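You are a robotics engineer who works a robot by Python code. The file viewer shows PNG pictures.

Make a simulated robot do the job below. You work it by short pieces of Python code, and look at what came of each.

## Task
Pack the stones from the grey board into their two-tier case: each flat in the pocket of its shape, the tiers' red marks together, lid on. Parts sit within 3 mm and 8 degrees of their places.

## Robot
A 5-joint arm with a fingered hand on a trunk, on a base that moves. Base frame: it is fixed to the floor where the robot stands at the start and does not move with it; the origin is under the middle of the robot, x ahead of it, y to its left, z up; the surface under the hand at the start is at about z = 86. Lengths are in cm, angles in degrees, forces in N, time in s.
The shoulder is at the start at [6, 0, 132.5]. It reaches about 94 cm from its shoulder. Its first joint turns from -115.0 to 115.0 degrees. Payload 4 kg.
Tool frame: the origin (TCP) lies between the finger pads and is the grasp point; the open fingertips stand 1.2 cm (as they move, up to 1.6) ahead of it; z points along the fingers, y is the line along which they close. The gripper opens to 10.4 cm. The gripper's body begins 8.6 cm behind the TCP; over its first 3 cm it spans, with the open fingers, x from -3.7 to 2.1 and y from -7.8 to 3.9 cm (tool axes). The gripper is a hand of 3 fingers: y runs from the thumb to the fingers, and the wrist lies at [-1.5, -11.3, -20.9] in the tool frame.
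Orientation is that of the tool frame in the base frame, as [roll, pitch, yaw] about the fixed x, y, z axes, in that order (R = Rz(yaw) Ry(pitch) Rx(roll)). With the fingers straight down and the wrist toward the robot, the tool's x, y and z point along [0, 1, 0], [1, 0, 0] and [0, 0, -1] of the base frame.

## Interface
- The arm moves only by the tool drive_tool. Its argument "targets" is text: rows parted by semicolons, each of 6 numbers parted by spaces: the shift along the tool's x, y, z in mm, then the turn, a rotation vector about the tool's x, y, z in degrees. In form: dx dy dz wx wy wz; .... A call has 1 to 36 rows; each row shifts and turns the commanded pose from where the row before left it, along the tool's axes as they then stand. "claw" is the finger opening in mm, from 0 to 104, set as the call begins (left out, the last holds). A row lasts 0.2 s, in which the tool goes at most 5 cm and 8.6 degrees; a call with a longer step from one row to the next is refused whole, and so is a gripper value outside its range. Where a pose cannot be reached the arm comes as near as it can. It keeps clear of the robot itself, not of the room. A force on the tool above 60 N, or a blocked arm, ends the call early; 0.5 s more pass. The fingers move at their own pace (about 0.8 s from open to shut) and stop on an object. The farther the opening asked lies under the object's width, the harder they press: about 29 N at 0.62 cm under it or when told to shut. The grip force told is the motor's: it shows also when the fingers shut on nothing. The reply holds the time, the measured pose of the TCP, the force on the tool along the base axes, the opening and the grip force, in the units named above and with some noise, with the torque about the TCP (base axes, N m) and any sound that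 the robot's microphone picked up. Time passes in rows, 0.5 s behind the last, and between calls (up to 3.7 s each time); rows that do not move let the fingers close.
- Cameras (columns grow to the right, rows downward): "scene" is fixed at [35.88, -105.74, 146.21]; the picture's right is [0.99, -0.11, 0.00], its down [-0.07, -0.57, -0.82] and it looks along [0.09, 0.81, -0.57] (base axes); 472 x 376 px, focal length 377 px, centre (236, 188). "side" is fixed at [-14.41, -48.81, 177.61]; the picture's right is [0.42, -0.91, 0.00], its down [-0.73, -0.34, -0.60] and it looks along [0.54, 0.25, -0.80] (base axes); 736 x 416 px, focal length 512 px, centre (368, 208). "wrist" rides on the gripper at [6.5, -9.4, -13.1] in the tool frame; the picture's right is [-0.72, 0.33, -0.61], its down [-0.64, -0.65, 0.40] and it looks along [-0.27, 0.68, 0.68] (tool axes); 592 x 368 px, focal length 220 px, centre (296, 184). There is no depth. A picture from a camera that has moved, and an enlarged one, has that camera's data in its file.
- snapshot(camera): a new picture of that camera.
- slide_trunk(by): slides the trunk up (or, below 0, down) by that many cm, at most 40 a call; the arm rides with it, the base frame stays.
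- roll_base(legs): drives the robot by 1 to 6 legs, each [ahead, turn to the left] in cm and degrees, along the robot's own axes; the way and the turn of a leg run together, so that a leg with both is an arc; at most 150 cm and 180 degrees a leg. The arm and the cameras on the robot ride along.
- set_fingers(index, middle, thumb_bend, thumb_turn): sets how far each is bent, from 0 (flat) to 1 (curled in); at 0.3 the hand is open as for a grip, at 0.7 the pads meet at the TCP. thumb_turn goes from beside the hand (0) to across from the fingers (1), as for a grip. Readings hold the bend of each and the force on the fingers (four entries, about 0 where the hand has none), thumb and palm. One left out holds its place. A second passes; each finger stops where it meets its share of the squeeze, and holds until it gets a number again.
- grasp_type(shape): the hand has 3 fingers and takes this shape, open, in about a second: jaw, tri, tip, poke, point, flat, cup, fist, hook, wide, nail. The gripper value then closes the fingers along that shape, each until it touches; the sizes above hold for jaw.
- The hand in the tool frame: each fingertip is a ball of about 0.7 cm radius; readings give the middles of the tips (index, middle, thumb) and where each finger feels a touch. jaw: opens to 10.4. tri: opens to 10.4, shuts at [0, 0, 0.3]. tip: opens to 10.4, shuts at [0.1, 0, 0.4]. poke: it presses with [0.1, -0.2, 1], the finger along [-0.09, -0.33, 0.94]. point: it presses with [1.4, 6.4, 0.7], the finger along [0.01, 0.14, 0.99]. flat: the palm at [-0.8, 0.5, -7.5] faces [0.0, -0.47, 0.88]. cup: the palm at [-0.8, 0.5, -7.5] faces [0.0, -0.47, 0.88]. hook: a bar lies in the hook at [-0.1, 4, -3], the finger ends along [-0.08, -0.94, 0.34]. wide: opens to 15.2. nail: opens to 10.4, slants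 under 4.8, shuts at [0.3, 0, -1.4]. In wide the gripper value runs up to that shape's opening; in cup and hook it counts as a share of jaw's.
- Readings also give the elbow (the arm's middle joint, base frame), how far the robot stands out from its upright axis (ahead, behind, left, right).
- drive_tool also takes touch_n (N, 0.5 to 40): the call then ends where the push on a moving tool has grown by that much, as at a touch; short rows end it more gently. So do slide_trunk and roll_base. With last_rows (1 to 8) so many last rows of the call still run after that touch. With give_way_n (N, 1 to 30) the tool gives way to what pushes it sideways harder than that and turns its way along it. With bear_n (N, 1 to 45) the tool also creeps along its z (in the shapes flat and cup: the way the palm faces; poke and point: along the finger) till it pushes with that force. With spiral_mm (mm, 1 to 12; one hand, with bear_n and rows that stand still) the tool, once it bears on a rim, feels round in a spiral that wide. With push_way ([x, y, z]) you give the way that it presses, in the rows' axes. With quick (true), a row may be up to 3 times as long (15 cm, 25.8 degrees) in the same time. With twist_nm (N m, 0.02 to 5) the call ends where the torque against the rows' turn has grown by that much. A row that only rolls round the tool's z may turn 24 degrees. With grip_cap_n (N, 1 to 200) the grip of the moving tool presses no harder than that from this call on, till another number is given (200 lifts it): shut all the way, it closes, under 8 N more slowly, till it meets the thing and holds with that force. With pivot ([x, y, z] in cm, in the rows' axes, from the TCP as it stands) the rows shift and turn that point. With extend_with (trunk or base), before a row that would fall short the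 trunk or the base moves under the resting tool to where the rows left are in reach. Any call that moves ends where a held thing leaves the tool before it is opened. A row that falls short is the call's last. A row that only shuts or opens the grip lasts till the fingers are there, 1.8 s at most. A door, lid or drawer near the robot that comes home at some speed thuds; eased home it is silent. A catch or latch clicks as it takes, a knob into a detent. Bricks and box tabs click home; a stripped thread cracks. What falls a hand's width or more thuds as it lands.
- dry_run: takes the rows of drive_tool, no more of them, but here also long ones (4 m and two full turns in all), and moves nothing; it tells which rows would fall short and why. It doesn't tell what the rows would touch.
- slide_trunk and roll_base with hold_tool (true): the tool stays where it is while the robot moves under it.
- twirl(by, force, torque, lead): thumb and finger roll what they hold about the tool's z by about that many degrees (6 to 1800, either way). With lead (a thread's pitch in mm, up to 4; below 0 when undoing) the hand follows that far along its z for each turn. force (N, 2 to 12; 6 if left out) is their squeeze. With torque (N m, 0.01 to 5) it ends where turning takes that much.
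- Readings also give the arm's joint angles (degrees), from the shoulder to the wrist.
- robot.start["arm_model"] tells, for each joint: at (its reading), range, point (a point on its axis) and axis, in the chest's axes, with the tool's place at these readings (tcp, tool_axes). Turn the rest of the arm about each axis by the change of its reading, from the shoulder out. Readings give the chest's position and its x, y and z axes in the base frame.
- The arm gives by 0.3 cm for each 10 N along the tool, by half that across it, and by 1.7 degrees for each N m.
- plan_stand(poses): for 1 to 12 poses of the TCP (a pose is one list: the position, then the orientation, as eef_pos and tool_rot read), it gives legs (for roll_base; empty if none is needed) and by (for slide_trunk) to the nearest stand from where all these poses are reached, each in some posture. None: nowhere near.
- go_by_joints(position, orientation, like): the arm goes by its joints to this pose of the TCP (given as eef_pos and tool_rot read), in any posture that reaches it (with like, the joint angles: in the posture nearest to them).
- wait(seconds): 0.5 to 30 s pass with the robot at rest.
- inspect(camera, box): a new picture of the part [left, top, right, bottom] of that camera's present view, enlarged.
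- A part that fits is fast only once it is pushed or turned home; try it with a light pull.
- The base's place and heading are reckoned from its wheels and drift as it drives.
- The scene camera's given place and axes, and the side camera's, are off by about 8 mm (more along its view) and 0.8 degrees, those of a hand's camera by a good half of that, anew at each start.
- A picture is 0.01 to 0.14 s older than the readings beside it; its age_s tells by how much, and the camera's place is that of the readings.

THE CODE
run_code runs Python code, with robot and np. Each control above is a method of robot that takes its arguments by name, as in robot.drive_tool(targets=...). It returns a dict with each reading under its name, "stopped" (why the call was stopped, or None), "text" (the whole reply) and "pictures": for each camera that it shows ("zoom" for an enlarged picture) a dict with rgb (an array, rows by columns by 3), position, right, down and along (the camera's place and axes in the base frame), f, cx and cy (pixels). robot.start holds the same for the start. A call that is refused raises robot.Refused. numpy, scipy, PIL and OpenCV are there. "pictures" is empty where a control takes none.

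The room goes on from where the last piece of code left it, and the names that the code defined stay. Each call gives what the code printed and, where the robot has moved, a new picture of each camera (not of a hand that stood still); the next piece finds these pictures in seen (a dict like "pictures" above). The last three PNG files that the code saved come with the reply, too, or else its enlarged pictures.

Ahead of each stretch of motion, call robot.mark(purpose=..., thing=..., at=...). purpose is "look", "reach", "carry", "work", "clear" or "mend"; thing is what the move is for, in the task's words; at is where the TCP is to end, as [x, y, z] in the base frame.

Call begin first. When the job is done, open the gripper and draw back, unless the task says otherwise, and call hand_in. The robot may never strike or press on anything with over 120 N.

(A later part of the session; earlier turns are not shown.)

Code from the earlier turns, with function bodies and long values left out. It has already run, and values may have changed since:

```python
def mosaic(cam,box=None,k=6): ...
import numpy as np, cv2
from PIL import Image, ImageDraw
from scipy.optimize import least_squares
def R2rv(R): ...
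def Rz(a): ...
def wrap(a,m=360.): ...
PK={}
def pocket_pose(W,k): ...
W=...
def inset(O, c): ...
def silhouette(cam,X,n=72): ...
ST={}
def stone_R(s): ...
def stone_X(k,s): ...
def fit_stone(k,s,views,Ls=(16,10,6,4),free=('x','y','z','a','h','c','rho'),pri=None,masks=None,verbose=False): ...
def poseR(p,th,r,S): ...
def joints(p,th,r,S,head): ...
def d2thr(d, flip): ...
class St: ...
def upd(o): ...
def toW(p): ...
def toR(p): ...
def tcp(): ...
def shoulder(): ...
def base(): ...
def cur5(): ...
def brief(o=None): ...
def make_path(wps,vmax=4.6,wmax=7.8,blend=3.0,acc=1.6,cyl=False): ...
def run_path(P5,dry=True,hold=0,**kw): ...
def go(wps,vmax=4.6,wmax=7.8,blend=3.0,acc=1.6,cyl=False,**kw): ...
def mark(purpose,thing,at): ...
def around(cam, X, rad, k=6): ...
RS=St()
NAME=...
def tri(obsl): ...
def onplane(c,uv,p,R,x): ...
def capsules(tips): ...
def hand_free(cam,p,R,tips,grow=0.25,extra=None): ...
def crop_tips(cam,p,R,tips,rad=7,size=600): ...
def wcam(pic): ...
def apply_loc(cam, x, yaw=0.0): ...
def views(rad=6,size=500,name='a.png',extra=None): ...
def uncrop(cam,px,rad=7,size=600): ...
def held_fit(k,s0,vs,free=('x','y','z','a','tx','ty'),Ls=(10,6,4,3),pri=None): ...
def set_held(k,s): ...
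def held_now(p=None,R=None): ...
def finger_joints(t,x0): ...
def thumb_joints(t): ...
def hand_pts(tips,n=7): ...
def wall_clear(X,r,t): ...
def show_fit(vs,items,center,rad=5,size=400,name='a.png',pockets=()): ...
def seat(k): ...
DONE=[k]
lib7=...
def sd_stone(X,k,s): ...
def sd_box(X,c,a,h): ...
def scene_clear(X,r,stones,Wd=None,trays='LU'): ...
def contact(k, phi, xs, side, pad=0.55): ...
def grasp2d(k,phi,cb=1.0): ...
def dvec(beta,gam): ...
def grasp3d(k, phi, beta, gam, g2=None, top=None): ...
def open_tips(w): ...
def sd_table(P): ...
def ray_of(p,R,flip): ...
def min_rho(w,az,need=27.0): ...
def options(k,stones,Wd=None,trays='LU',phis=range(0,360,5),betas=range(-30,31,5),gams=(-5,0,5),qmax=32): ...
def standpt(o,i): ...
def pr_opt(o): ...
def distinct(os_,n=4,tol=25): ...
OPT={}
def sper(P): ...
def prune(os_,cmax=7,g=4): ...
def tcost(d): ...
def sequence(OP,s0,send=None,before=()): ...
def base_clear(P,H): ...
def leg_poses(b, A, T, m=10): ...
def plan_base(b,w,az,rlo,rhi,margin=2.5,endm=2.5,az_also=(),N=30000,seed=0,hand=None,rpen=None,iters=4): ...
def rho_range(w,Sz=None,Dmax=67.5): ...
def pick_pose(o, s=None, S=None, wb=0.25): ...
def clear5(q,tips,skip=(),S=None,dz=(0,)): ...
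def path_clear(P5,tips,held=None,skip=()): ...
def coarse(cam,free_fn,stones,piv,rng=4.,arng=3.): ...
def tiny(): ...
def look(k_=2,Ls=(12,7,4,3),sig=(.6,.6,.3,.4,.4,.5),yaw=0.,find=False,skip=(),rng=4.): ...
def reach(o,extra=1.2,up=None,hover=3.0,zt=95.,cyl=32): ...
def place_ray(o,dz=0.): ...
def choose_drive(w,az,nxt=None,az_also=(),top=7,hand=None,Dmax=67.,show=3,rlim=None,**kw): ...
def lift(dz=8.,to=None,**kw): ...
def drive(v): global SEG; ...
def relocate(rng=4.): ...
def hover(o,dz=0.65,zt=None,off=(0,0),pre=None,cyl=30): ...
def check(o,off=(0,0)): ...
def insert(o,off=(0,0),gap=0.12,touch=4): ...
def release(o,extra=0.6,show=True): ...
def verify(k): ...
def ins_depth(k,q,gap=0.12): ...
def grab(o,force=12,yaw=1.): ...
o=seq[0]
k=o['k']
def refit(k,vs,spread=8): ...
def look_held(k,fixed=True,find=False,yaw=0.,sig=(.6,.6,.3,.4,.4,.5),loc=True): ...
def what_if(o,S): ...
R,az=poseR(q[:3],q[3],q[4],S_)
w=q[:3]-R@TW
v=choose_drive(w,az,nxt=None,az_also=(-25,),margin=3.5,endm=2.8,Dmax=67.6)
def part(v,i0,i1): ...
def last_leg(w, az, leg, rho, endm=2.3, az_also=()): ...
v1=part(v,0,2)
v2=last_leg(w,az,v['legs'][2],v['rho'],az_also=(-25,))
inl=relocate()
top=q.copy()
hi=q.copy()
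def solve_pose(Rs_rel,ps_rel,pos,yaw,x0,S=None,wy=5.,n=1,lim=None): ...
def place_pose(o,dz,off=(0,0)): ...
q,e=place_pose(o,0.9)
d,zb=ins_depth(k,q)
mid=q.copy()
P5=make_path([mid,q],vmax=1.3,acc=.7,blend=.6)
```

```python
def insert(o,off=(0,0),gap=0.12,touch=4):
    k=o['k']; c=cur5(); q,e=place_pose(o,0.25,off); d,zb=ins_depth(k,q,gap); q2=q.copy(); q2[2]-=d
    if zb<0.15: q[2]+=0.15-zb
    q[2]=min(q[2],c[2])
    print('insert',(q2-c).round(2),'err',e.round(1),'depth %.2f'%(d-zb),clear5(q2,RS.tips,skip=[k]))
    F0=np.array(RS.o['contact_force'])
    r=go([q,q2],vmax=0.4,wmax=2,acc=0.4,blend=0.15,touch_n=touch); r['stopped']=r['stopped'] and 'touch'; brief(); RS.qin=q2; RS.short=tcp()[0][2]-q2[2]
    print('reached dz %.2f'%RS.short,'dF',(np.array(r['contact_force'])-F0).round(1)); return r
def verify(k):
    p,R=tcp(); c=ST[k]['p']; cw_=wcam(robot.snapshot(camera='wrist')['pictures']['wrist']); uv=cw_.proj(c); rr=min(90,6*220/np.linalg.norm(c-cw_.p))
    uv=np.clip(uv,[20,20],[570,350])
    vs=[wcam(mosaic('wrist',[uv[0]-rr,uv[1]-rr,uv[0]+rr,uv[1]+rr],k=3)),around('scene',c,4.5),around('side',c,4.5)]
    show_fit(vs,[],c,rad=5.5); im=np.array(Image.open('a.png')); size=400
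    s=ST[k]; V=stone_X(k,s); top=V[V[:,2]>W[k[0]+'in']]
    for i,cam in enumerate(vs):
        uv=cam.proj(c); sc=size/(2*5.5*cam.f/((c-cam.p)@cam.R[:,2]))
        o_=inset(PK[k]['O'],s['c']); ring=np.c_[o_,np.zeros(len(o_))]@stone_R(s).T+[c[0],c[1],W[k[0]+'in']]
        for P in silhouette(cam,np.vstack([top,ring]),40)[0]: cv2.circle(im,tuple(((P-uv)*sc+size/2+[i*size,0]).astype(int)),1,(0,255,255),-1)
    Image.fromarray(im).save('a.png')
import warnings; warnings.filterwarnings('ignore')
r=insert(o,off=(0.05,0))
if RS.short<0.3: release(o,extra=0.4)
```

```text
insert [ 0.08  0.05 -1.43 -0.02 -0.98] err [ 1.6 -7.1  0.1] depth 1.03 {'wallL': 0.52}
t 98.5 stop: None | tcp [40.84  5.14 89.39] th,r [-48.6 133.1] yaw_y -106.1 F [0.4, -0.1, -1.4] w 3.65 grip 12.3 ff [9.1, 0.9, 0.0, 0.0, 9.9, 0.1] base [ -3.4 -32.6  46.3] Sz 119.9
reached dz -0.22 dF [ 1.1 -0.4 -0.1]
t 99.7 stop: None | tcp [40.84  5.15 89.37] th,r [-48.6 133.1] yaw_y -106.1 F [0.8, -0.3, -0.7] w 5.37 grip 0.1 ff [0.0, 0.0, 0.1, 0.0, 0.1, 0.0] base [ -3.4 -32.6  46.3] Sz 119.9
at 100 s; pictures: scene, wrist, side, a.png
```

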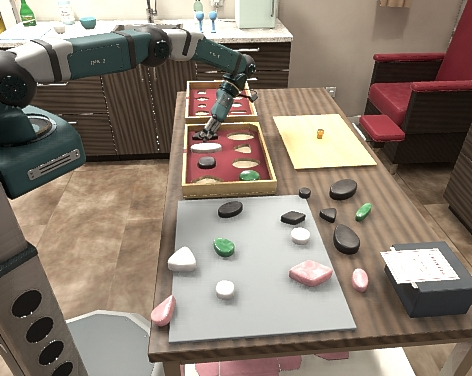

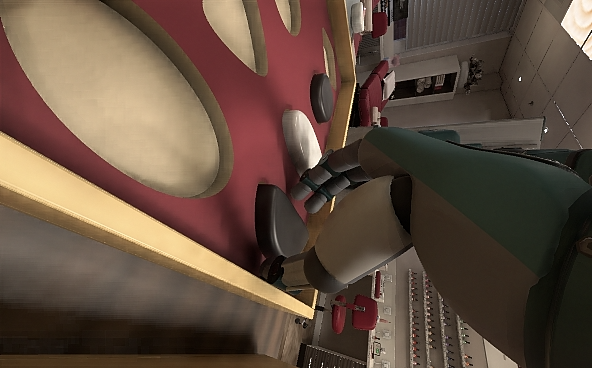

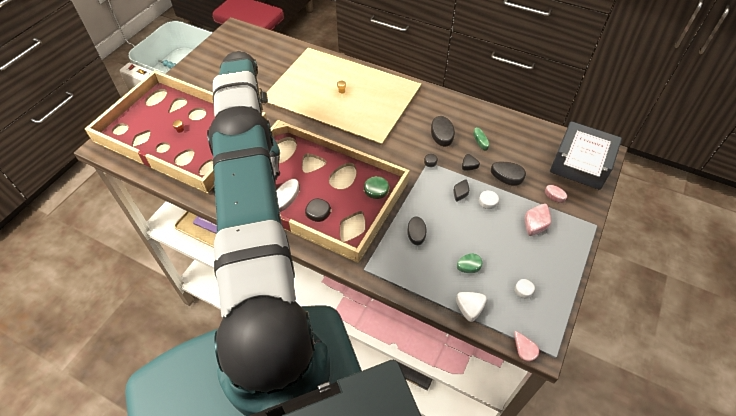

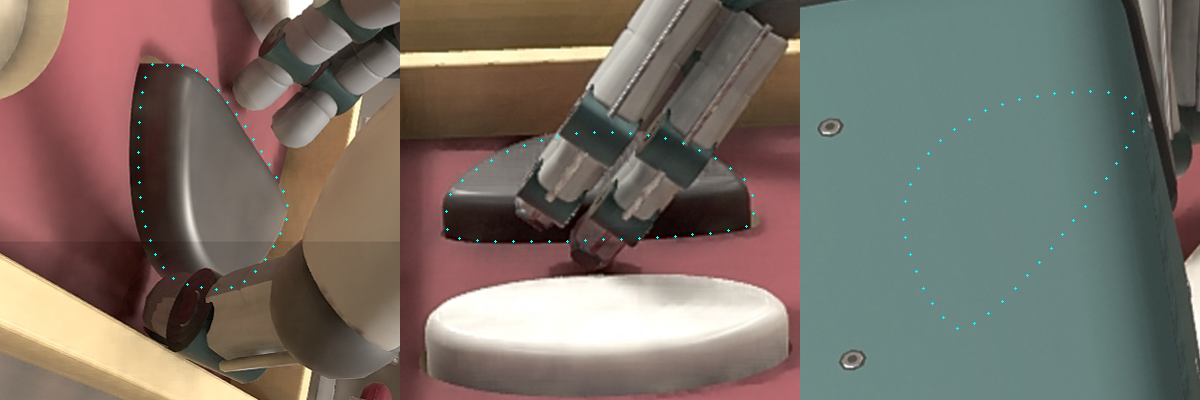

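```python
src=lib7[lib7.index('def grasp3d'):lib7.index('def open_tips')].replace('lim+.1-z[0],lim+.4-z[1]','lim+.0-z[0],lim+.0-z[1]'); exec(src)
def here(os_,tol=4.):
    S=shoulder(); out=[]
    for x in os_:
        v=x['w1'][:2]-S[:2]
        if abs(wrap(np.degrees(np.arctan2(v[1],v[0]))-x['az1']))<tol and rho_range(x['w1'])[0]<np.linalg.norm(v)<rho_range(x['w1'])[1]+1 and abs(wrap(base()[2]-x['az1']))<108: out.append(x)
    return out
print(shoulder())
for kk in ['L_dia','L_egg','L_tri','L_oval']:
    OPT[kk]=options(kk,dict(ST),phis=range(0,360,5),betas=range(-20,21,5),gams=(0,))
    for x in distinct(here(OPT[kk]),3,10): pr_opt(x)
OP={kk:prune(OPT[kk]) for kk in OPT if kk not in DONE}
seq,tot=sequence(OP,sper(shoulder()[:2]),send=sper([6,35])); print(tot)
for x in seq: pr_opt(x)
tiny()
```

```text
[  0.73 -28.32 119.93]
L_dia c4.7 phi320 b-15 g0 q20 du0.1 w5.6 ins0.54 f01 az-28/-23 r48/53 m3.93(U_ell)/0.93(wallL) S [  3. -29.] [ 4. -1.]
L_dia c6.1 phi350 b5 g0 q28 du-0.2 w8.1 ins0.83 f00 az-24/-19 r48/26 m2.29(U_ell)/0.15(wallL) S [  2. -32.] [ 3. -9.]
L_tri c1.5 phi240 b-10 g0 q5 du0.1 w5.3 ins0.68 f10 az-28/11 r48/37 m4.32(U_sq)/0.51(wallL) S [  3. -30.] [  3. -15.]
L_oval c3.3 phi320 b-5 g0 q21 du-0.0 w7.2 ins0.81 f00 az-2/-36 r60/44 m3.87(U_small)/0.37(wallL) S [  3. -27.] [ 6. 36.]
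L_oval c6.5 phi345 b10 g0 q21 du0.1 w8.5 ins0.68 f01 az4/-30 r61/66 m3.11(U_small)/0.05(wallL) S [  2. -33.] [ 5. 33.]
27.1667252474178
L_tri c1.5 phi240 b-10 g0 q5 du0.1 w5.3 ins0.68 f10 az-28/11 r48/37 m4.32(U_sq)/0.51(wallL) S [  3. -30.] [  3. -15.]
L_oval c2.8 phi305 b-10 g0 q18 du0.1 w6.3 ins0.68 f00 az-10/-44 r60/50 m3.14(U_long)/0.22(wallL) S [  3. -17.] [ 6. 47.]
L_dia c1.3 phi65 b-10 g0 q4 du0.1 w5.0 ins0.68 f00 az71/76 r27/62 m4.12(U_round)/0.09(wallL) S [ 47. -93.] [ 23. -92.]
L_egg c1.8 phi300 b-10 g0 q14 du-0.1 w5.8 ins0.68 f00 az42/-49 r52/54 m3.69(U_long)/0.75(L_round) S [ 22. -91.] [ 5. 37.]
at 100 s; pictures: z.png
```

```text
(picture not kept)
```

```python
def reach(o,extra=1.2,up=None,hover=3.0,zt=95.,cyl=32,pre=None):
    k=o['k']; q,g=pick_pose(o); op=g['w']+extra; c=cur5(); wps=list(pre or [])
    pq=q.copy(); pq[2]+=hover
    if up: wps.append(np.r_[c[:2],c[2]+up,c[3:]])
    d=np.linalg.norm(c[:2]-q[:2])
    if d>4: wps.append(np.r_[q[:2],max(zt,pq[2]+2),q[3:]])
    P5=make_path(wps+[pq],cyl=cyl); cl=path_clear(P5,open_tips(op))
    print('pick',q.round(1),'phi %.0f beta %.1f gam %.1f q %.0f w %.2f'%(g['phi'],g['beta'],g['gam'],g['q'],g['w']),'z',g['z'].round(2),'clear',clear5(q,open_tips(op),skip=[k],dz=(0,1,2)),'path',cl,'D %.1f'%joints(q[:3],q[3],q[4],shoulder(),0)['D'])
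    assert min(cl.values(),default=1)>0.0
    mark('reach',NAME[k],q); kw={} if abs(op*10-RS.claw)<3.5 else dict(claw=round(op*10))
    run_path(P5,**kw); RS.claw=kw.get('claw',RS.claw); brief(); RS.cur=o
def grab(o,force=12,yaw=1.):
    k=o['k']; cz,inl=look(yaw=yaw); assert inl>0.7
    q,g=pick_pose(o); RS.g=g; c=cur5(); mid=q.copy(); mid[2]=c[2]-1.0
    cl=clear5(q,RS.tips,dz=(0,.7,1.4))
    print('corr',(q-c).round(2),'phi %.0f beta %.1f gam %.1f'%(g['phi'],g['beta'],g['gam']),cl)
    assert min(cl.values(),default=1)>-0.05
    r=go([mid,q],vmax=1.5,acc=0.8,blend=0.6); brief()
    assert not r['stopped'] and np.linalg.norm(r['contact_force'])<4 and max(r['finger forces'])<1.5
    r=upd(robot.drive_tool(targets='0 0 0 0 0 0; 0 0 0 0 0 0; 0 0 0 0 0 0',claw=0,grip_cap_n=force)); RS.claw=0; brief(); print('tips',RS.tips.tolist(),'touch',r.get('touch'))
    set_held(k,ST[k]); s0=ST[k]
    s,vs=look_held(k); print('moved',(s['p']-s0['p']).round(2),'turned %.1f'%wrap(s['a']-s0['a'])); show_fit(vs,[(k,s)],s['p'],rad=6)
    ff=r['finger forces']; return min(ff[4],ff[0]+ff[1])>0.5*force
o=seq[0]; k=o['k']; c=cur5()
a=c+[0,-.1,3.0,1.5,0]; b=c+[-.5,-2,6.5,6,3]
q,g=pick_pose(o); print(q,joints(q[:3],q[3],q[4],shoulder(),base()[2]))
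mark('clear',NAME['L_half'],a); go([a],vmax=1.5,acc=1); brief()
reach(o,pre=[b]); ok=grab(o)
```

```text
[  32.85  -48.91   89.03  -37.92 -165.39] {'q1': np.float64(75.46198150754424), 'q2': np.float64(51.57877404088561), 'q4': np.float64(97.85928117425206), 'q6': np.float64(68.48584612635148), 'q7': np.float64(-165.38954107502735), 'D': np.float64(51.24238555735166)}
t 100.9 stop: None | tcp [40.76  5.07 92.51] th,r [-47.4 132.9] yaw_y -106.1 F [-0.1, -0.6, -1.0] w 5.3 grip 0.1 ff [0.0, 0.1, 0.0, 0.0, 0.0, 0.1] base [ -3.4 -32.6  46.3] Sz 119.9
pick [  32.8  -48.9   89.   -37.9 -165.4] phi 240 beta -8.9 gam -0.0 q 3 w 5.26 z [1.76 1.5  1.74] clear {} path {'wallL': -0.53} D 51.3
Traceback (most recent call last):
  File "code56", line 29, in <module>
    reach(o,pre=[b]); ok=grab(o)
    ~~~~~^^^^^^^^^^^
  File "code56", line 10, in reach
    assert min(cl.values(),default=1)>0.0
           ^^^^^^^^^^^^^^^^^^^^^^^^^^^^^^
AssertionError
at 101 s; pictures: scene, wrist, side
```

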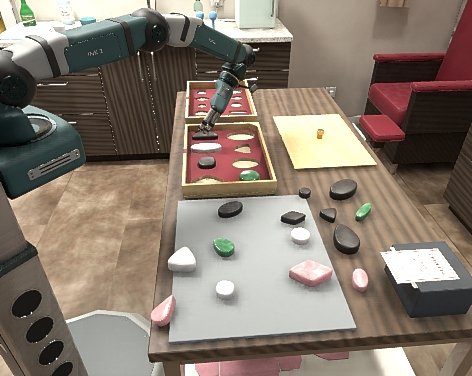

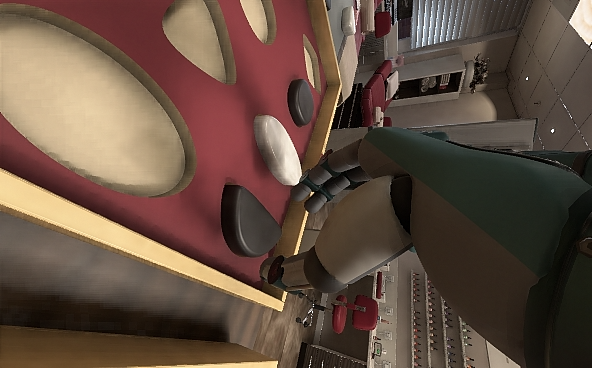

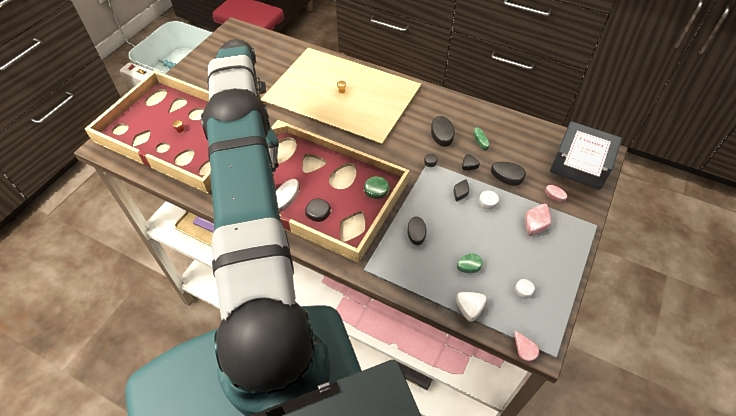

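```python
os_=options(k,dict(ST),phis=range(250,270,2),betas=range(6,18,2),gams=(0,))
for x in [x for x in here(os_,3) if x['f1']==1][:5]: pr_opt(x); print('  ',np.round(x['d']),x['z'].round(2),d2thr(dvec(x['beta'],0),1))
for x in distinct([x for x in OPT['L_tri'] if x['f1']+x['f2']==0],5,15): pr_opt(x)
tiny()
```

```text
L_tri c2.2 phi256 b8 g0 q10 du0.5 w5.4 ins0.74 f10 az-35/3 r48/36 m4.60(U_egg)/0.60(wallL) S [  3. -27.] [ 4. -6.]
   [ -7.  -4. -16.] [1.52 1.76 1.69] (np.float64(-37.734266622874436), np.float64(166.85554239512177))
L_tri c2.4 phi258 b8 g0 q11 du0.5 w5.4 ins0.74 f10 az-33/5 r48/36 m4.47(U_egg)/0.62(wallL) S [  3. -29.] [ 3. -8.]
   [-10.  -5. -18.] [1.52 1.76 1.69] (np.float64(-37.734266622874436), np.float64(166.85554239512177))
L_tri c2.5 phi258 b10 g0 q11 du0.5 w5.4 ins0.68 f10 az-36/3 r48/36 m4.47(U_egg)/0.65(wallL) S [  3. -27.] [ 4. -6.]
   [-10.  -5. -18.] [1.46 1.76 1.65] (np.float64(-38.14066526103199), np.float64(163.6700304913264))
L_tri c2.6 phi260 b8 g0 q12 du0.5 w5.4 ins0.74 f10 az-31/7 r46/36 m4.34(U_egg)/0.64(wallL) S [  3. -31.] [  4. -10.]
   [-12.  -5. -20.] [1.52 1.76 1.69] (np.float64(-37.734266622874436), np.float64(166.85554239512177))
L_tri c2.8 phi260 b10 g0 q12 du0.5 w5.4 ins0.68 f10 az-34/5 r48/36 m4.34(U_egg)/0.67(wallL) S [  3. -29.] [ 4. -7.]
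   [-12.  -5. -20.] [1.46 1.76 1.65] (np.float64(-38.14066526103199), np.float64(163.6700304913264))
L_tri c0.2 phi240 b0 g0 q5 du0.1 w5.3 ins0.90 f00 az139/-2 r60/36 m4.33(U_sq)/0.51(wallL) S [ 88. -95.] [ 4. -3.]
L_tri c0.2 phi120 b0 g0 q5 du0.1 w5.3 ins0.90 f00 az19/-2 r22/36 m2.28(U_egg)/0.51(wallL) S [  1. -61.] [ 4. -3.]
L_tri c0.4 phi130 b-5 g0 q6 du0.3 w5.3 ins0.81 f00 az36/14 r26/38 m1.97(U_egg)/0.45(wallL) S [  2. -73.] [  3. -18.]
L_tri c0.6 phi235 b10 g0 q3 du-0.2 w5.3 ins0.68 f00 az121/-20 r41/38 m4.32(U_sq)/0.62(wallL) S [ 61. -93.] [ 4. 13.]
L_tri c0.6 phi115 b10 g0 q3 du-0.2 w5.3 ins0.68 f00 az1/-20 r19/38 m2.15(U_egg)/0.62(wallL) S [  2. -50.] [ 4. 13.]
at 101 s; pictures: z.png
```

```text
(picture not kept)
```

```python
o=[x for x in here(os_,3) if x['f1']==1][1]; c=cur5()
reach(o,pre=[c+[-.5,-3,3.2,4,3]]); ok=grab(o,force=15)
if ok:
    w,az,yaw,pp,RR=place_ray(o); mark('carry',NAME[k],pp); lift(8); s,vs=look_held(k); show_fit(vs,[(k,s)],s['p'],rad=6)
    w,az,yaw,pp,RR=place_ray(o); print(az,min_rho(w,az))
    nx=[x for x in OPT['L_oval'] if x['f1']+x['f2']==0]
    for x in distinct(nx,5,4): pr_opt(x)
```

```text
pick [ 32.5 -49.2  89.  -37.6 167.8] phi 258 beta 7.4 gam -0.0 q 11 w 5.43 z [1.54 1.76 1.7 ] clear {} path {} D 50.4
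t 105.3 stop: None | tcp [ 32.62 -49.06  91.58] th,r [-37.6 167.5] yaw_y 158.0 F [-0.5, 0.1, -0.2] w 6.54 grip 0.0 ff [0.1, 0.0, 0.1, 0.1, 0.0, 0.0] base [ -3.4 -32.7  46.3] Sz 119.9
loc [-0.03  0.2   0.12 -0.09  0.1   0.05] sd [0.01 0.01 0.01] n 205 inl 0.95 {}
corr [-0.13 -0.38 -2.72 -0.1   0.05] phi 258 beta 7.6 gam -0.0 {'L_tri': 0.47}
t 106.6 stop: None | tcp [ 32.25 -49.27  89.09] th,r [-37.5 167.9] yaw_y 157.0 F [-0.7, -0.5, 0.0] w 6.54 grip 0.1 ff [0.0, 0.0, 0.1, 0.0, 0.1, 0.1] base [ -3.5 -32.5  46.4] Sz 119.9
t 108.1 stop: None | tcp [ 32.26 -49.28  89.07] th,r [-37.5 167.9] yaw_y 157.0 F [0.0, -0.4, 0.0] w 4.88 grip 14.9 ff [9.5, 4.8, 0.1, 0.0, 14.0, 0.0] base [ -3.5 -32.5  46.4] Sz 119.9
tips [[0.62, 3.12, 0.44], [-1.14, 2.99, 0.36], [0.02, -3.45, 0.29]] touch [[0.59, 2.62, 0.41], [-1.04, 2.4, 0.48], [0.12, -2.95, 0.25]]
loc [ 0.19 -0.01 -0.08  0.03  0.29  0.22] sd [0.01 0.01 0.02] n 124 inl 0.93 {}
held [ 32.46 -48.66  88.08] a -101.3 tilt [ 0.4 -0.6] [(29, 0.93), (42, 0.98), (26, 1.0)] slip [ 0.07  0.16 -0.06] [ 0.5 -0.6  0.6]
moved [ 0.   -0.02 -0.03] turned -0.6
t 109.8 stop: None | tcp [ 32.51 -49.23  97.09] th,r [-37.4 167.9] yaw_y 156.9 F [0.9, 0.1, -1.0] w 4.82 grip 15.2 ff [9.3, 4.9, 0.0, 0.0, 13.7, 0.0] base [ -3.3 -32.5  46.4] Sz 119.9
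loc [ 0.02 -0.07 -0.13  0.08  0.38  0.24] sd [0.03 0.01 0.02] n 211 inl 0.97 {}
held [ 32.54 -48.7   96.02] a -100.5 tilt [ 0.4 -0. ] [(31, 1.0), (49, 1.0), (27, 1.0)] slip [ 0.02 -0.    0.02] [-0.8  0.2 -0.7]
5.7066180635017645 36.5
L_oval c2.7 phi310 b0 g0 q20 du-0.0 w6.6 ins0.90 f00 az-18/-52 r63/58 m3.75(U_long)/0.26(wallL) S [ 4. -6.] [ 8. 59.]
L_oval c2.8 phi305 b-10 g0 q18 du0.1 w6.3 ins0.68 f00 az-10/-44 r60/50 m3.14(U_long)/0.22(wallL) S [  3. -17.] [ 6. 47.]
L_oval c3.1 phi310 b-10 g0 q20 du-0.0 w6.6 ins0.68 f00 az-5/-39 r60/46 m3.50(U_long)/0.39(wallL) S [  3. -23.] [ 6. 40.]
L_oval c3.6 phi315 b-10 g0 q21 du0.1 w6.8 ins0.68 f00 az-0/-34 r60/42 m4.09(U_long)/0.52(wallL) S [  3. -30.] [ 5. 34.]
L_oval c3.6 phi320 b-10 g0 q21 du-0.0 w7.2 ins0.68 f00 az5/-29 r61/40 m3.88(U_small)/0.45(wallL) S [  2. -36.] [ 5. 28.]
at 110 s; pictures: scene, wrist, side, a.png
```

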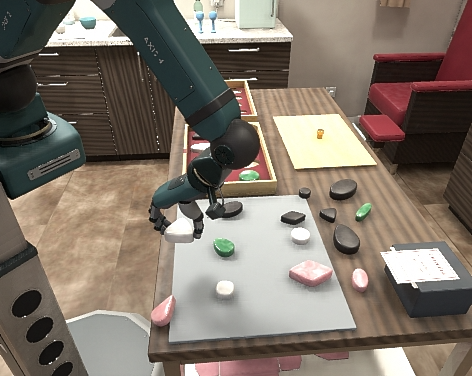

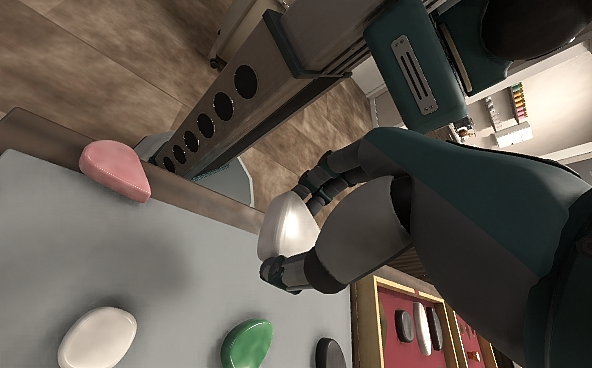

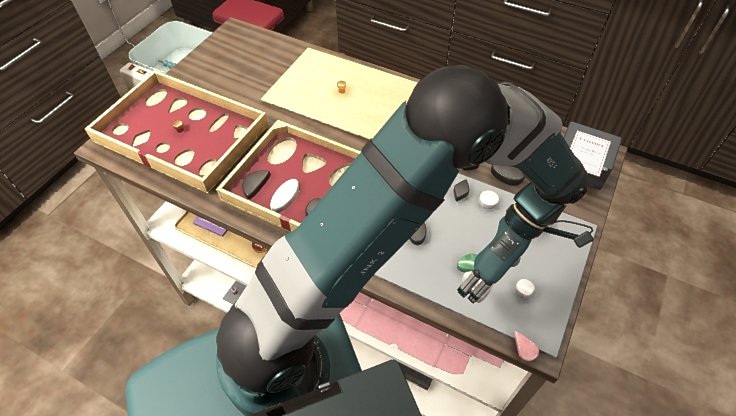

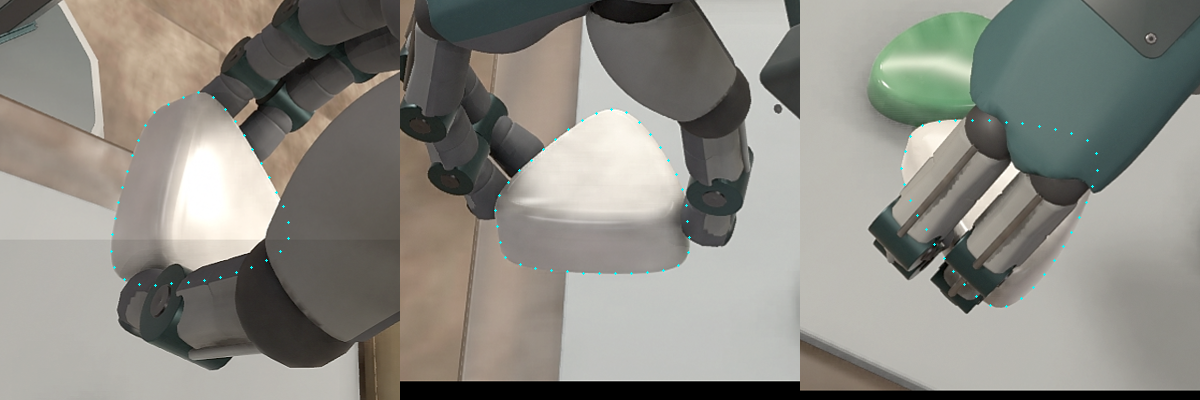

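```python
nx=[x for x in OPT['L_oval'] if x['f1']+x['f2']==0 and x['phi']==310 and x['beta']==0][0]
v=choose_drive(w,az,nxt=(nx['w2'],nx['az2']),az_also=(-17,),margin=3.,endm=2.6,rlim=(30,39.0))
assert v['end'][0]>-6
mark('carry',NAME[k],pp); drive(v); inl=relocate(); assert inl>0.7
s,vs=look_held(k,fixed=False,loc=False); q=what_if(o,shoulder())
hover(o,zt=96,cyl=36)
```

```text
118 285 [[-12.0, 24.0], [10.0, 25.0], [21.0, -47.0]] [ -2. -13.  49.] rho 38.4 of 39.0
118 288 [[-14.0, 20.0], [14.0, 25.0], [20.0, -46.0]] [ -1. -13.  45.] rho 37.2 of 39.0
126 296 [[-12.0, 33.0], [20.0, 13.0], [13.0, -64.0]] [ -1. -11.  29.] rho 36.0 of 39.0
odo [ -3.7 -13.5  51.3] planned [ -2.2 -13.2  49.1] t 115.2 stop None
coarse [-0.75  0.5 ] 2.25 score 83 med 33 n 343
loc [ 0.21  0.07  0.06 -0.14  0.09 -0.64] sd [0.04 0.03 0.03] n 111 inl 0.98 {}
base [ -3.2 -13.7  50.7] clear 3.2
held [ 33.79 -27.2   96.03] a -96.3 tilt [-0.9  2.1] [(32, 1.0)] slip [ 0.04 -0.05  0.01] [-1.3  1.9  0.4]
q [ 51.1  -3.   89.6  36.2 -11.8] err [2.  0.2 0.1] {'wallL': 0.66} {'q1': -6.0, 'q2': 40.8, 'q4': 120.4, 'q6': -17.3, 'q7': -11.8, 'D': 41.0}
hover [ 51.1  -3.1  90.7  36.2 -11.8] err [2.  0.2 0.1] path {} in {'wallL': 0.7} depth 0.80 D 40.8
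t 122.9 stop: None | tcp [51.05 -3.27 90.58] th,r [ 36.1 -11.8] yaw_y 15.1 F [-0.2, 0.7, -2.0] w 4.35 grip 14.5 ff [10.2, 3.5, 0.0, 0.0, 13.5, 0.0] base [ -3.2 -13.7  50.7] Sz 119.9
loc [-0.15 -0.1   0.2   0.08  0.05  0.09] sd [0.01 0.01 0.01] n 299 inl 0.96 {}
held [51.09 -3.58 89.83] a 118.1 tilt [4.9 4.2] [(21, 0.86), (54, 0.83), (19, 0.74)] slip [ 0.25 -0.03 -0.03] [ 2.9  3.8 -1.2]
to pocket [0.34 0.11] yaw -0.5
at 123 s; pictures: scene, wrist, side, a.png
```

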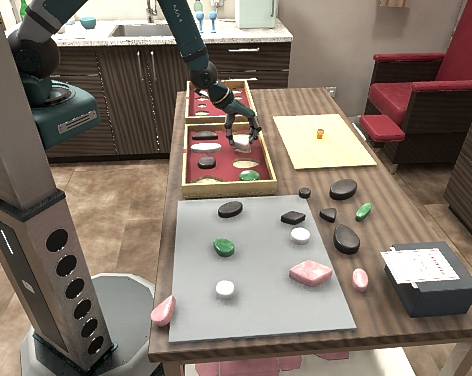

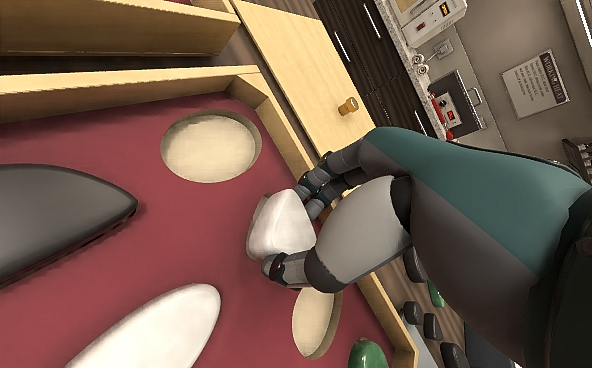

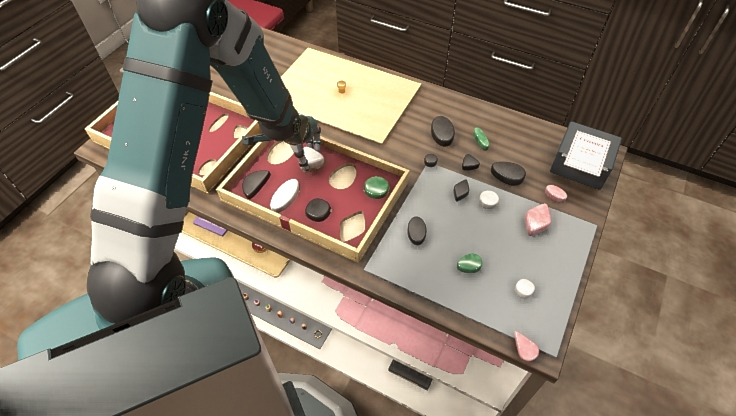

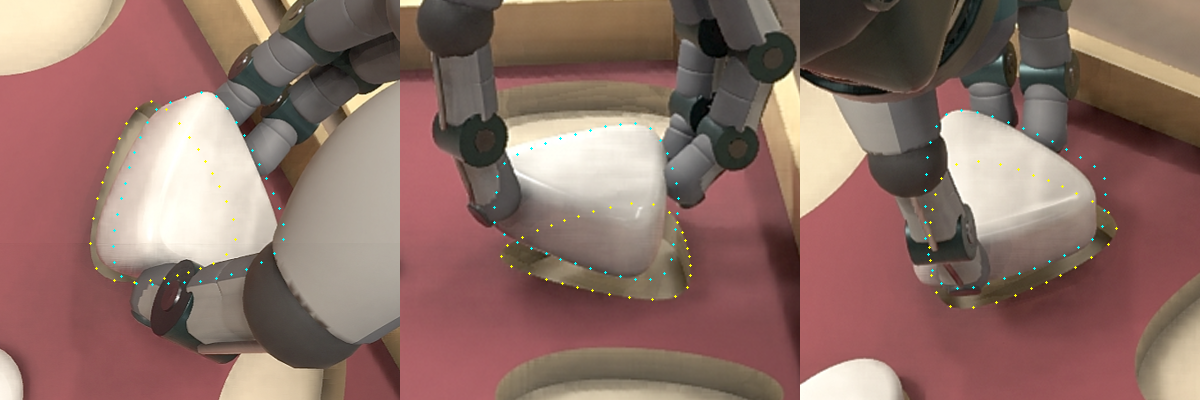

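```python
def refit_wide(k,vs,n=14,seed=0):
    s0=held_now(); rs=np.random.RandomState(seed); res=[]
    for i in range(n):
        s=dict(s0)
        if i: s['tilt']=s0['tilt']+rs.randn(2)*5; s['a']=s0['a']+rs.randn()*8; s['p']=s0['p']+rs.randn(3)*[.3,.3,.15]
        s=held_fit(k,s,vs,Ls=(14,9,5,3),pri=dict(tx=10,ty=10,a=20,x=1,y=1)); res.append((sum(n*f for n,f in s['fit']),s))
    res.sort(key=lambda r:-r[0]); print([round(r[0]) for r in res]); return res[0][1]
p,R=tcp(); vs=[wcam(mosaic('wrist',[200,140,395,330],k=3)),around('scene',p,4.5),around('side',p,4.5)]
s=refit_wide(k,vs); print(s); set_held(k,s); show_fit(vs,[(k,s)],s['p'],rad=6,pockets=[k])
print('tips in stone',((p+RS.tips@R.T-s['p'])@stone_R(s)).round(2).tolist(),RS.o.get('touch'))
q,e=place_pose(o,.65); print(q,e,cur5())
```

```text
[122, 122, 121, 110, 98, 96, 96, 95, 85, 83, 80, 79, 74, 61]
{'p': array([50.88, -3.41, 89.84]), 'a': np.float64(108.99484660458859), 'h': 2.27, 'c': 0.165, 'rho': 0.41, 'tilt': array([3.84, 2.24]), 'fit': [(35, 1.0), (55, 0.98), (34, 0.97)]}
tips in stone [[0.4, -3.2, 0.44], [-1.24, -2.49, 0.73], [0.23, 3.17, 0.64]] [[0.7, 2.54, 0.45], [-0.9, 1.96, 0.45], [0.25, -2.62, 0.32]]
[ 51.4   -3.31  90.68  38.04 -21.62] [-2.01 -0.2  -0.06] [ 50.9   -3.37  90.78  36.08 -11.77]
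at 123 s; pictures: a.png
```

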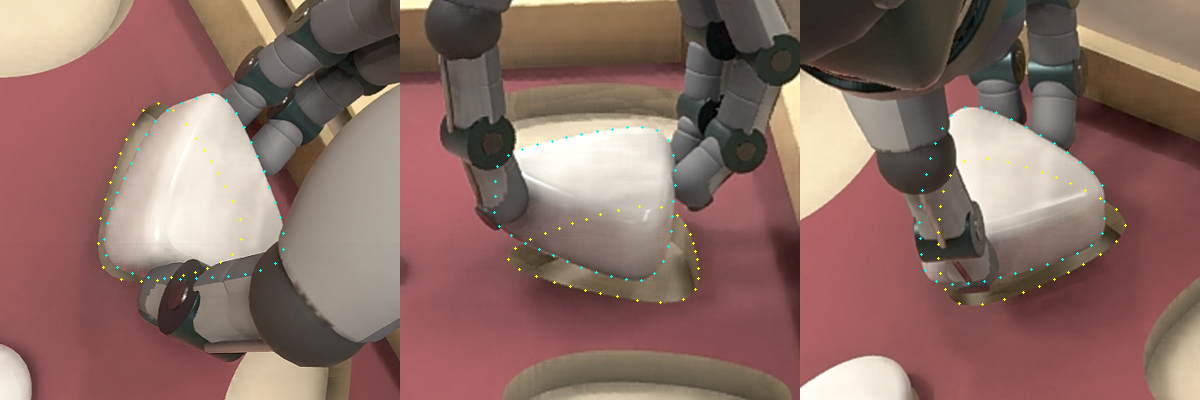

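```python
def look_held(k,fixed=True,find=False,yaw=0.,sig=(.6,.6,.3,.4,.4,.5),loc=True):
    if loc:
        cz,inl=look(find=find,yaw=yaw,sig=sig); assert inl>0.55
    p,R=tcp(); cz=wcam(mosaic('wrist',[200,140,395,330],k=3)); vs=[cz]
    if fixed: vs+=[around('scene',p,4.5),around('side',p,4.5)]
    s=held_fit(k,held_now(),vs,Ls=(9,5,3),pri=dict(tx=8,ty=8))
    if s['fit'][0][1]<0.95 or s['fit'][0][0]<28 or min(f for n,f in s['fit'])<0.9: s=refit_wide(k,vs,10)
    old=RS.held; set_held(k,s)
    print('held',s['p'].round(2),'a %.1f'%s['a'],'tilt',s['tilt'].round(1),s['fit'],'slip',(RS.held['p']-old['p']).round(2),R2rv(RS.held['R']@old['R'].T).round(1))
    return s,vs
q,e=place_pose(o,.5); print(clear5(q,RS.tips,skip=[k],dz=(0,-.6,-1.2)))
go([q],vmax=1,wmax=5,acc=1,grip_cap_n=9); brief(); s=check(o)
if np.linalg.norm(RS.err[0])<0.4 and abs(RS.err[1])<4 and s['fit'][0][1]>.9:
    r=insert(o)
    if RS.short<0.3: release(o,extra=0.3)
```

```text
{'wallL': 0.79}
t 123.9 stop: None | tcp [51.43 -3.32 90.59] th,r [ 38.  -21.7] yaw_y 23.7 F [0.1, 0.1, -1.5] w 4.35 grip 9.2 ff [7.1, 1.5, 0.0, 0.0, 8.6, 0.1] base [ -3.3 -13.8  50.7] Sz 119.9
loc [ 0.    0.   -0.1   0.03  0.13  0.05] sd [0.01 0.01 0.01] n 327 inl 0.98 {}
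[119, 117, 116, 114, 114, 114, 81, 71, 71, 65]
held [51.45 -3.43 89.53] a 118.6 tilt [-1.4  1.3] [(36, 0.94), (57, 0.91), (36, 0.92)] slip [ 0.03 -0.01  0.02] [ 0.9  1.1 -1.2]
to pocket [-0.01 -0.04] yaw -1.0
insert [-0.03 -0.05 -1.13  1.44  1.13] err [-0.6 -0.1 -0. ] depth 0.72 {'wallL': 0.83}
t 125.9 stop: touch | tcp [51.26 -3.22 89.43] th,r [ 39.4 -20.6] yaw_y 22.8 F [-0.5, -0.1, 0.2] w 4.3 grip 8.9 ff [9.0, 1.5, 0.0, 0.0, 8.4, 0.0] base [ -3.3 -13.8  50.7] Sz 119.9
reached dz 0.06 dF [-0.6 -0.2  1.7]
t 127.1 stop: None | tcp [51.27 -3.22 89.41] th,r [ 39.3 -20.6] yaw_y 22.8 F [-0.4, 0.0, -0.5] w 5.99 grip 0.0 ff [0.0, 0.1, 0.0, 0.1, 0.0, 0.0] base [ -3.3 -13.8  50.7] Sz 119.9
at 127 s; pictures: scene, wrist, side, a.png
```

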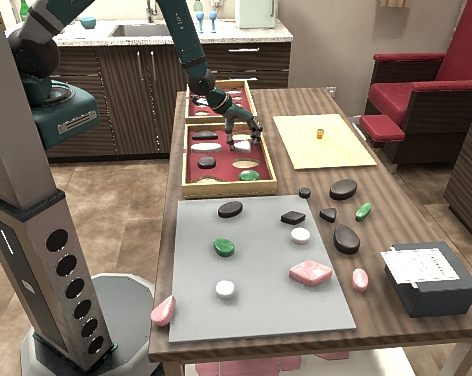

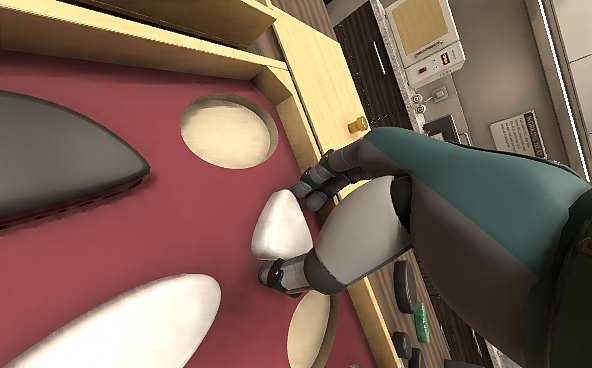

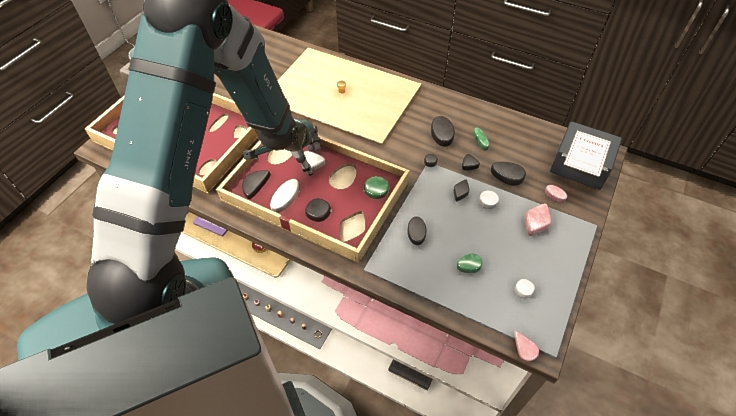

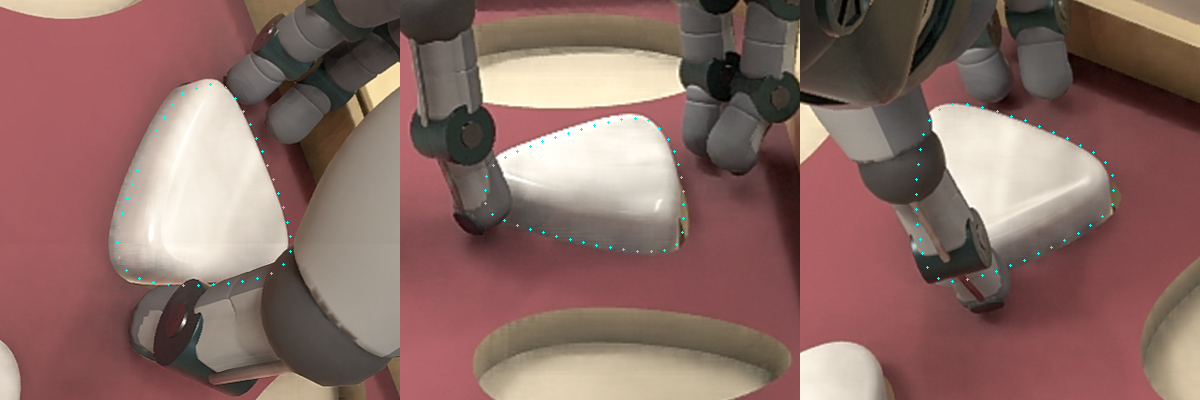

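```python
k='L_oval'; os_=options(k,dict(ST),phis=range(295,321,5),betas=range(-16,5,2),gams=(0,))
for x in [x for x in here(os_,1.5) if x['f1']+x['f2']==0]: pr_opt(x); print('  ',np.round(x['d']),x['z'].round(2))
o=[x for x in here(os_,1.5) if x['f1']+x['f2']==0 and x['phi']==310][0]
c=cur5(); a=c+[0,0,3.2,0,0]; mark('clear',NAME['L_tri'],a); go([a],vmax=2,acc=1.2)
reach(o,pre=[c+[1,-1,6,0,3]],extra=1.1); ok=grab(o,force=9)
if ok:
    w,az,yaw,pp,RR=place_ray(o); mark('carry',NAME[k],pp); lift(9); s,vs=look_held(k); show_fit(vs,[(k,s)],s['p'],rad=6)
    w,az,yaw,pp,RR=place_ray(o); print(az,min_rho(w,az))
```

```text
L_oval c2.7 phi305 b-6 g0 q18 du0.1 w6.3 ins0.79 f00 az-15/-49 r62/56 m3.26(U_long)/0.18(wallL) S [  3. -10.] [ 7. 55.]
   [ 18. -11. -28.] [1.74 1.57 1.76]
L_oval c2.7 phi310 b-2 g0 q20 du-0.0 w6.6 ins0.86 f00 az-16/-50 r62/56 m3.73(U_long)/0.30(wallL) S [ 4. -9.] [ 7. 56.]
   [ 20. -13. -30.] [1.7  1.64 1.76]
L_oval c3.2 phi315 b2 g0 q21 du0.1 w6.8 ins0.88 f00 az-16/-50 r62/57 m4.24(U_long)/0.36(wallL) S [ 4. -8.] [ 7. 56.]
   [ 21. -13. -32.] [1.66 1.72 1.76]
L_oval c3.3 phi300 b-10 g0 q17 du0.1 w6.1 ins0.68 f00 az-15/-49 r61/55 m2.72(U_long)/0.10(wallL) S [  4. -11.] [ 6. 54.]
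   [ 17.  -9. -24.] [1.76 1.46 1.73]
L_oval c3.3 phi320 b4 g0 q21 du-0.0 w7.2 ins0.86 f00 az-13/-48 r62/55 m3.85(U_small)/0.23(wallL) S [  3. -11.] [ 6. 53.]
   [ 21. -14. -34.] [1.64 1.76 1.76]
L_oval c3.7 phi295 b-14 g0 q14 du0.1 w6.0 ins0.57 f00 az-15/-50 r60/54 m2.25(U_long)/0.02(wallL) S [  3. -11.] [ 6. 54.]
   [ 14.  -7. -22.] [1.76 1.35 1.69]
pick [ 74.8 -27.4  88.2  37.1   3.8] phi 310 beta -2.3 gam 0.0 q 20 w 6.61 z [1.7  1.64 1.76] clear {} path {} D 65.9
t 130.8 stop: None | tcp [ 74.81 -27.44  91.24] th,r [37.4  3.8] yaw_y -18.1 F [-0.2, 0.3, -0.7] w 7.96 grip 0.0 ff [0.0, 0.0, 0.0, 0.0, 0.1, 0.0] base [ -3.3 -13.8  50.7] Sz 119.9
loc [-0.09  0.11  0.05  0.12  0.23 -0.02] sd [0.02 0.02 0.01] n 112 inl 0.97 {}
corr [ 0.07 -0.08 -3.11 -0.3  -0.04] phi 310 beta -2.2 gam 0.0 {'L_oval': 0.47}
t 132.0 stop: None | tcp [ 74.71 -27.56  88.31] th,r [37.4  3.6] yaw_y -18.1 F [-0.2, -0.6, 0.1] w 7.96 grip 0.1 ff [0.1, 0.1, 0.1, 0.0, 0.0, 0.0] base [ -3.4 -13.7  50.7] Sz 119.9
t 133.7 stop: None | tcp [ 74.71 -27.57  88.31] th,r [37.4  3.7] yaw_y -18.2 F [0.4, 0.4, -0.4] w 6.09 grip 8.8 ff [4.4, 3.1, 0.0, 0.0, 6.8, 0.0] base [ -3.4 -13.7  50.7] Sz 119.9
tips [[0.53, 3.75, 0.37], [-1.12, 3.12, 0.32], [0.01, -3.98, 0.38]] touch [[0.64, 3.36, 0.37], [-0.83, 2.67, 0.45], [-0.21, -3.41, 0.31]]
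loc [-0.    0.12 -0.13  0.01  0.12  0.08] sd [0.04 0.02 0.01] n 52 inl 0.85 {}
held [ 74.7  -27.34  87.22] a 32.5 tilt [-0.3 -0.2] [(35, 1.0), (63, 0.98), (31, 0.94)] slip [-0.08  0.02 -0.12] [-0.3 -0.2 -0.7]
moved [-0.01  0.03 -0.01] turned 0.7
t 134.9 stop: stopped in row 4: the held thing left the tool; the commanded pose is now the measured one | tcp [ 74.84 -27.44  91.19] th,r [37.5  3.7] yaw_y -18.3 F [-0.6, -0.5, 0.4] w 2.7 grip 0.0 ff [0.1, 0.0, 0.0, 0.0, 0.0, 0.0] base [ -3.4 -13.6  50.7] Sz 119.9
loc [ 0.05 -0.07 -0.03  0.18  0.29  0.01] sd [0.02 0.02 0.01] n 86 inl 0.98 {}
[77, 73, 70, 66, 65, 59, 58, 54, 54, 43]
held [ 74.36 -27.42  89.93] a 43.9 tilt [ 4.5 -4.6] [(32, 0.75), (46, 0.72), (33, 0.61)] slip [-0.18 -0.5   0.26] [ -2.6   5.8 -11.5]
-69.78928859883632 99
at 136 s; pictures: scene, wrist, side, a.png
```

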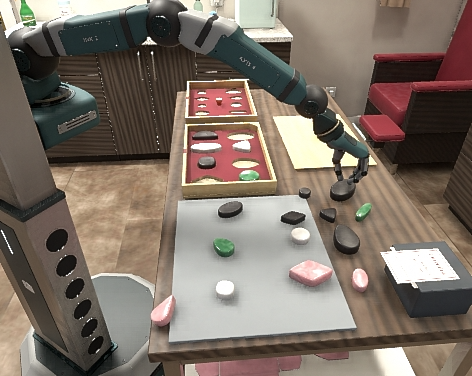

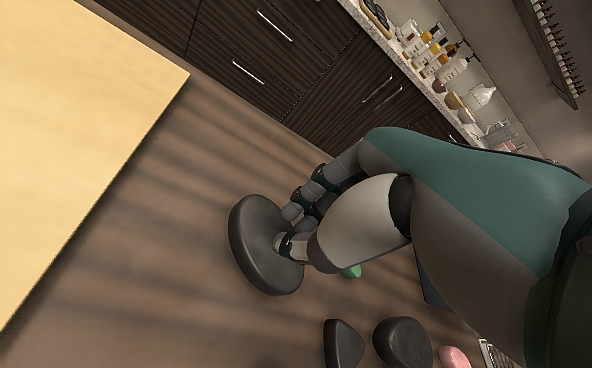

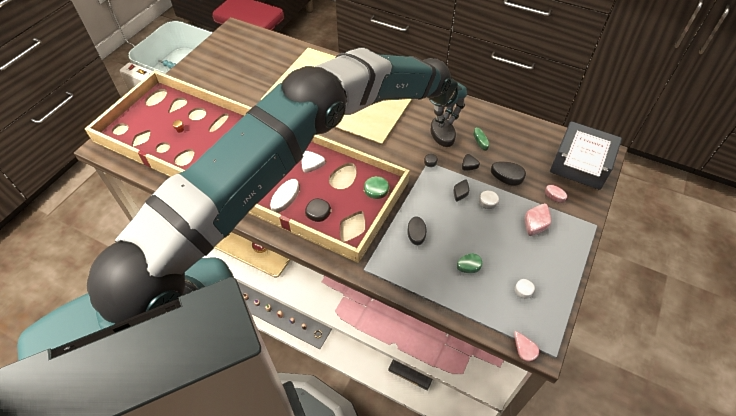

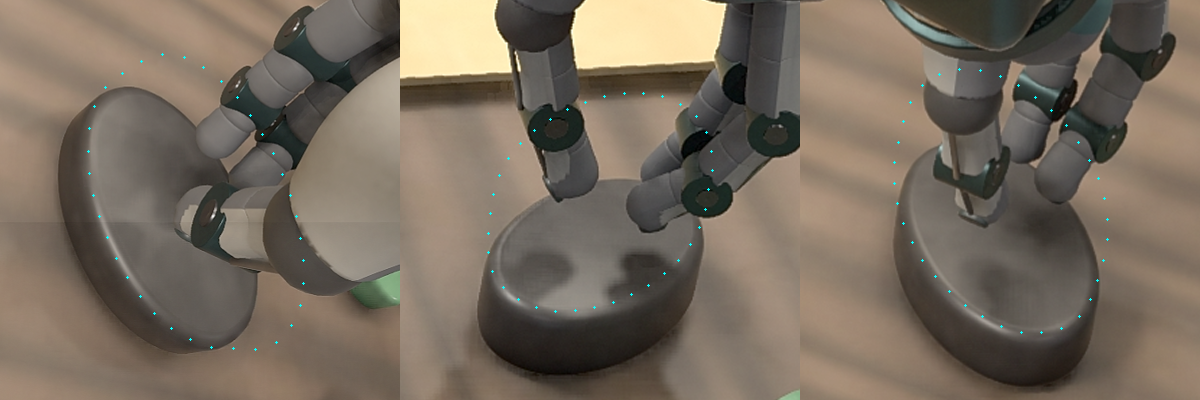

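```python
RS.held=None; s0=ST[k]; p,R=tcp()
def remeasure(k,vs=None,flat=True,n=6,spread=.5,da=10):
    s0=ST[k]; p,R=tcp(); vs=vs or [around('scene',s0['p'],6),around('side',s0['p'],6)]; rs=np.random.RandomState(0); res=[]
    fr=['x','y','z']+(['a'] if PK[k]['n'] else [])+([] if flat else ['tx','ty'])
    for i in range(n):
        s={a:b for a,b in s0.items() if a!='fit'}
        if i: s['a']=s['a']+rs.randn()*da; s['p']=s['p']+np.r_[rs.randn(2)*spread,0]
        s=fit_stone(k,s,vs,Ls=(16,10,6,4,3),free=fr,pri=dict(z=.05 if flat else .5),masks=[hand_free(c,p,R,RS.tips) for c in vs]); res.append((sum(n*f for n,f in s['fit']),s))
    s=max(res,key=lambda r:r[0])[1]; print(k,s['p'].round(2),'a %.1f'%s['a'],s['tilt'],s['fit'],'moved',(s['p']-s0['p']).round(2),round(s['a']-s0['a'],1)); return s,vs
s,vs=remeasure(k); ST[k]=s; show_fit(vs,[(k,s)],s['p'],rad=6)
for L in RS.log[-3:]: print(L['time_s'],L['finger forces'],L.get('touch'),[v for a,v in L.items() if 'sound' in a])
print(RS.o['text'][:300])
```

```text
L_oval [ 74.51 -27.54  87.24] a 41.2 [0. 0.] [(66, 0.98), (68, 0.97)] moved [-0.21 -0.16  0.01] 9.4
132.0 [0.1, 0.1, 0.1, 0.0, 0.0, 0.0] None []
133.7 [4.4, 3.1, 0.0, 0.0, 6.8, 0.0] [[0.64, 3.36, 0.37], [-0.83, 2.67, 0.45], [-0.21, -3.41, 0.31]] []
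134.9 [0.1, 0.0, 0.0, 0.0, 0.0, 0.0] None []
time_s: 134.9
eef_pos: [76.25, -29.7, 91.16]
tool_rot: [179.6, -2.1, 70.8]
contact_force: [-0.6, -0.5, 0.4]
moment: [0.02, -0.02, 0.01]
gripper_width: 2.7
grip_force: 0.0
shape: jaw
bend: [0.58, 0.62, 0.58, 1.0]
finger forces: [0.1, 0.0, 0.0, 0.0, 0.0, 0.0]
fingertips: [[0.58, 2.14, 0.39], [-1.15, 1
at 136 s; pictures: a.png
```

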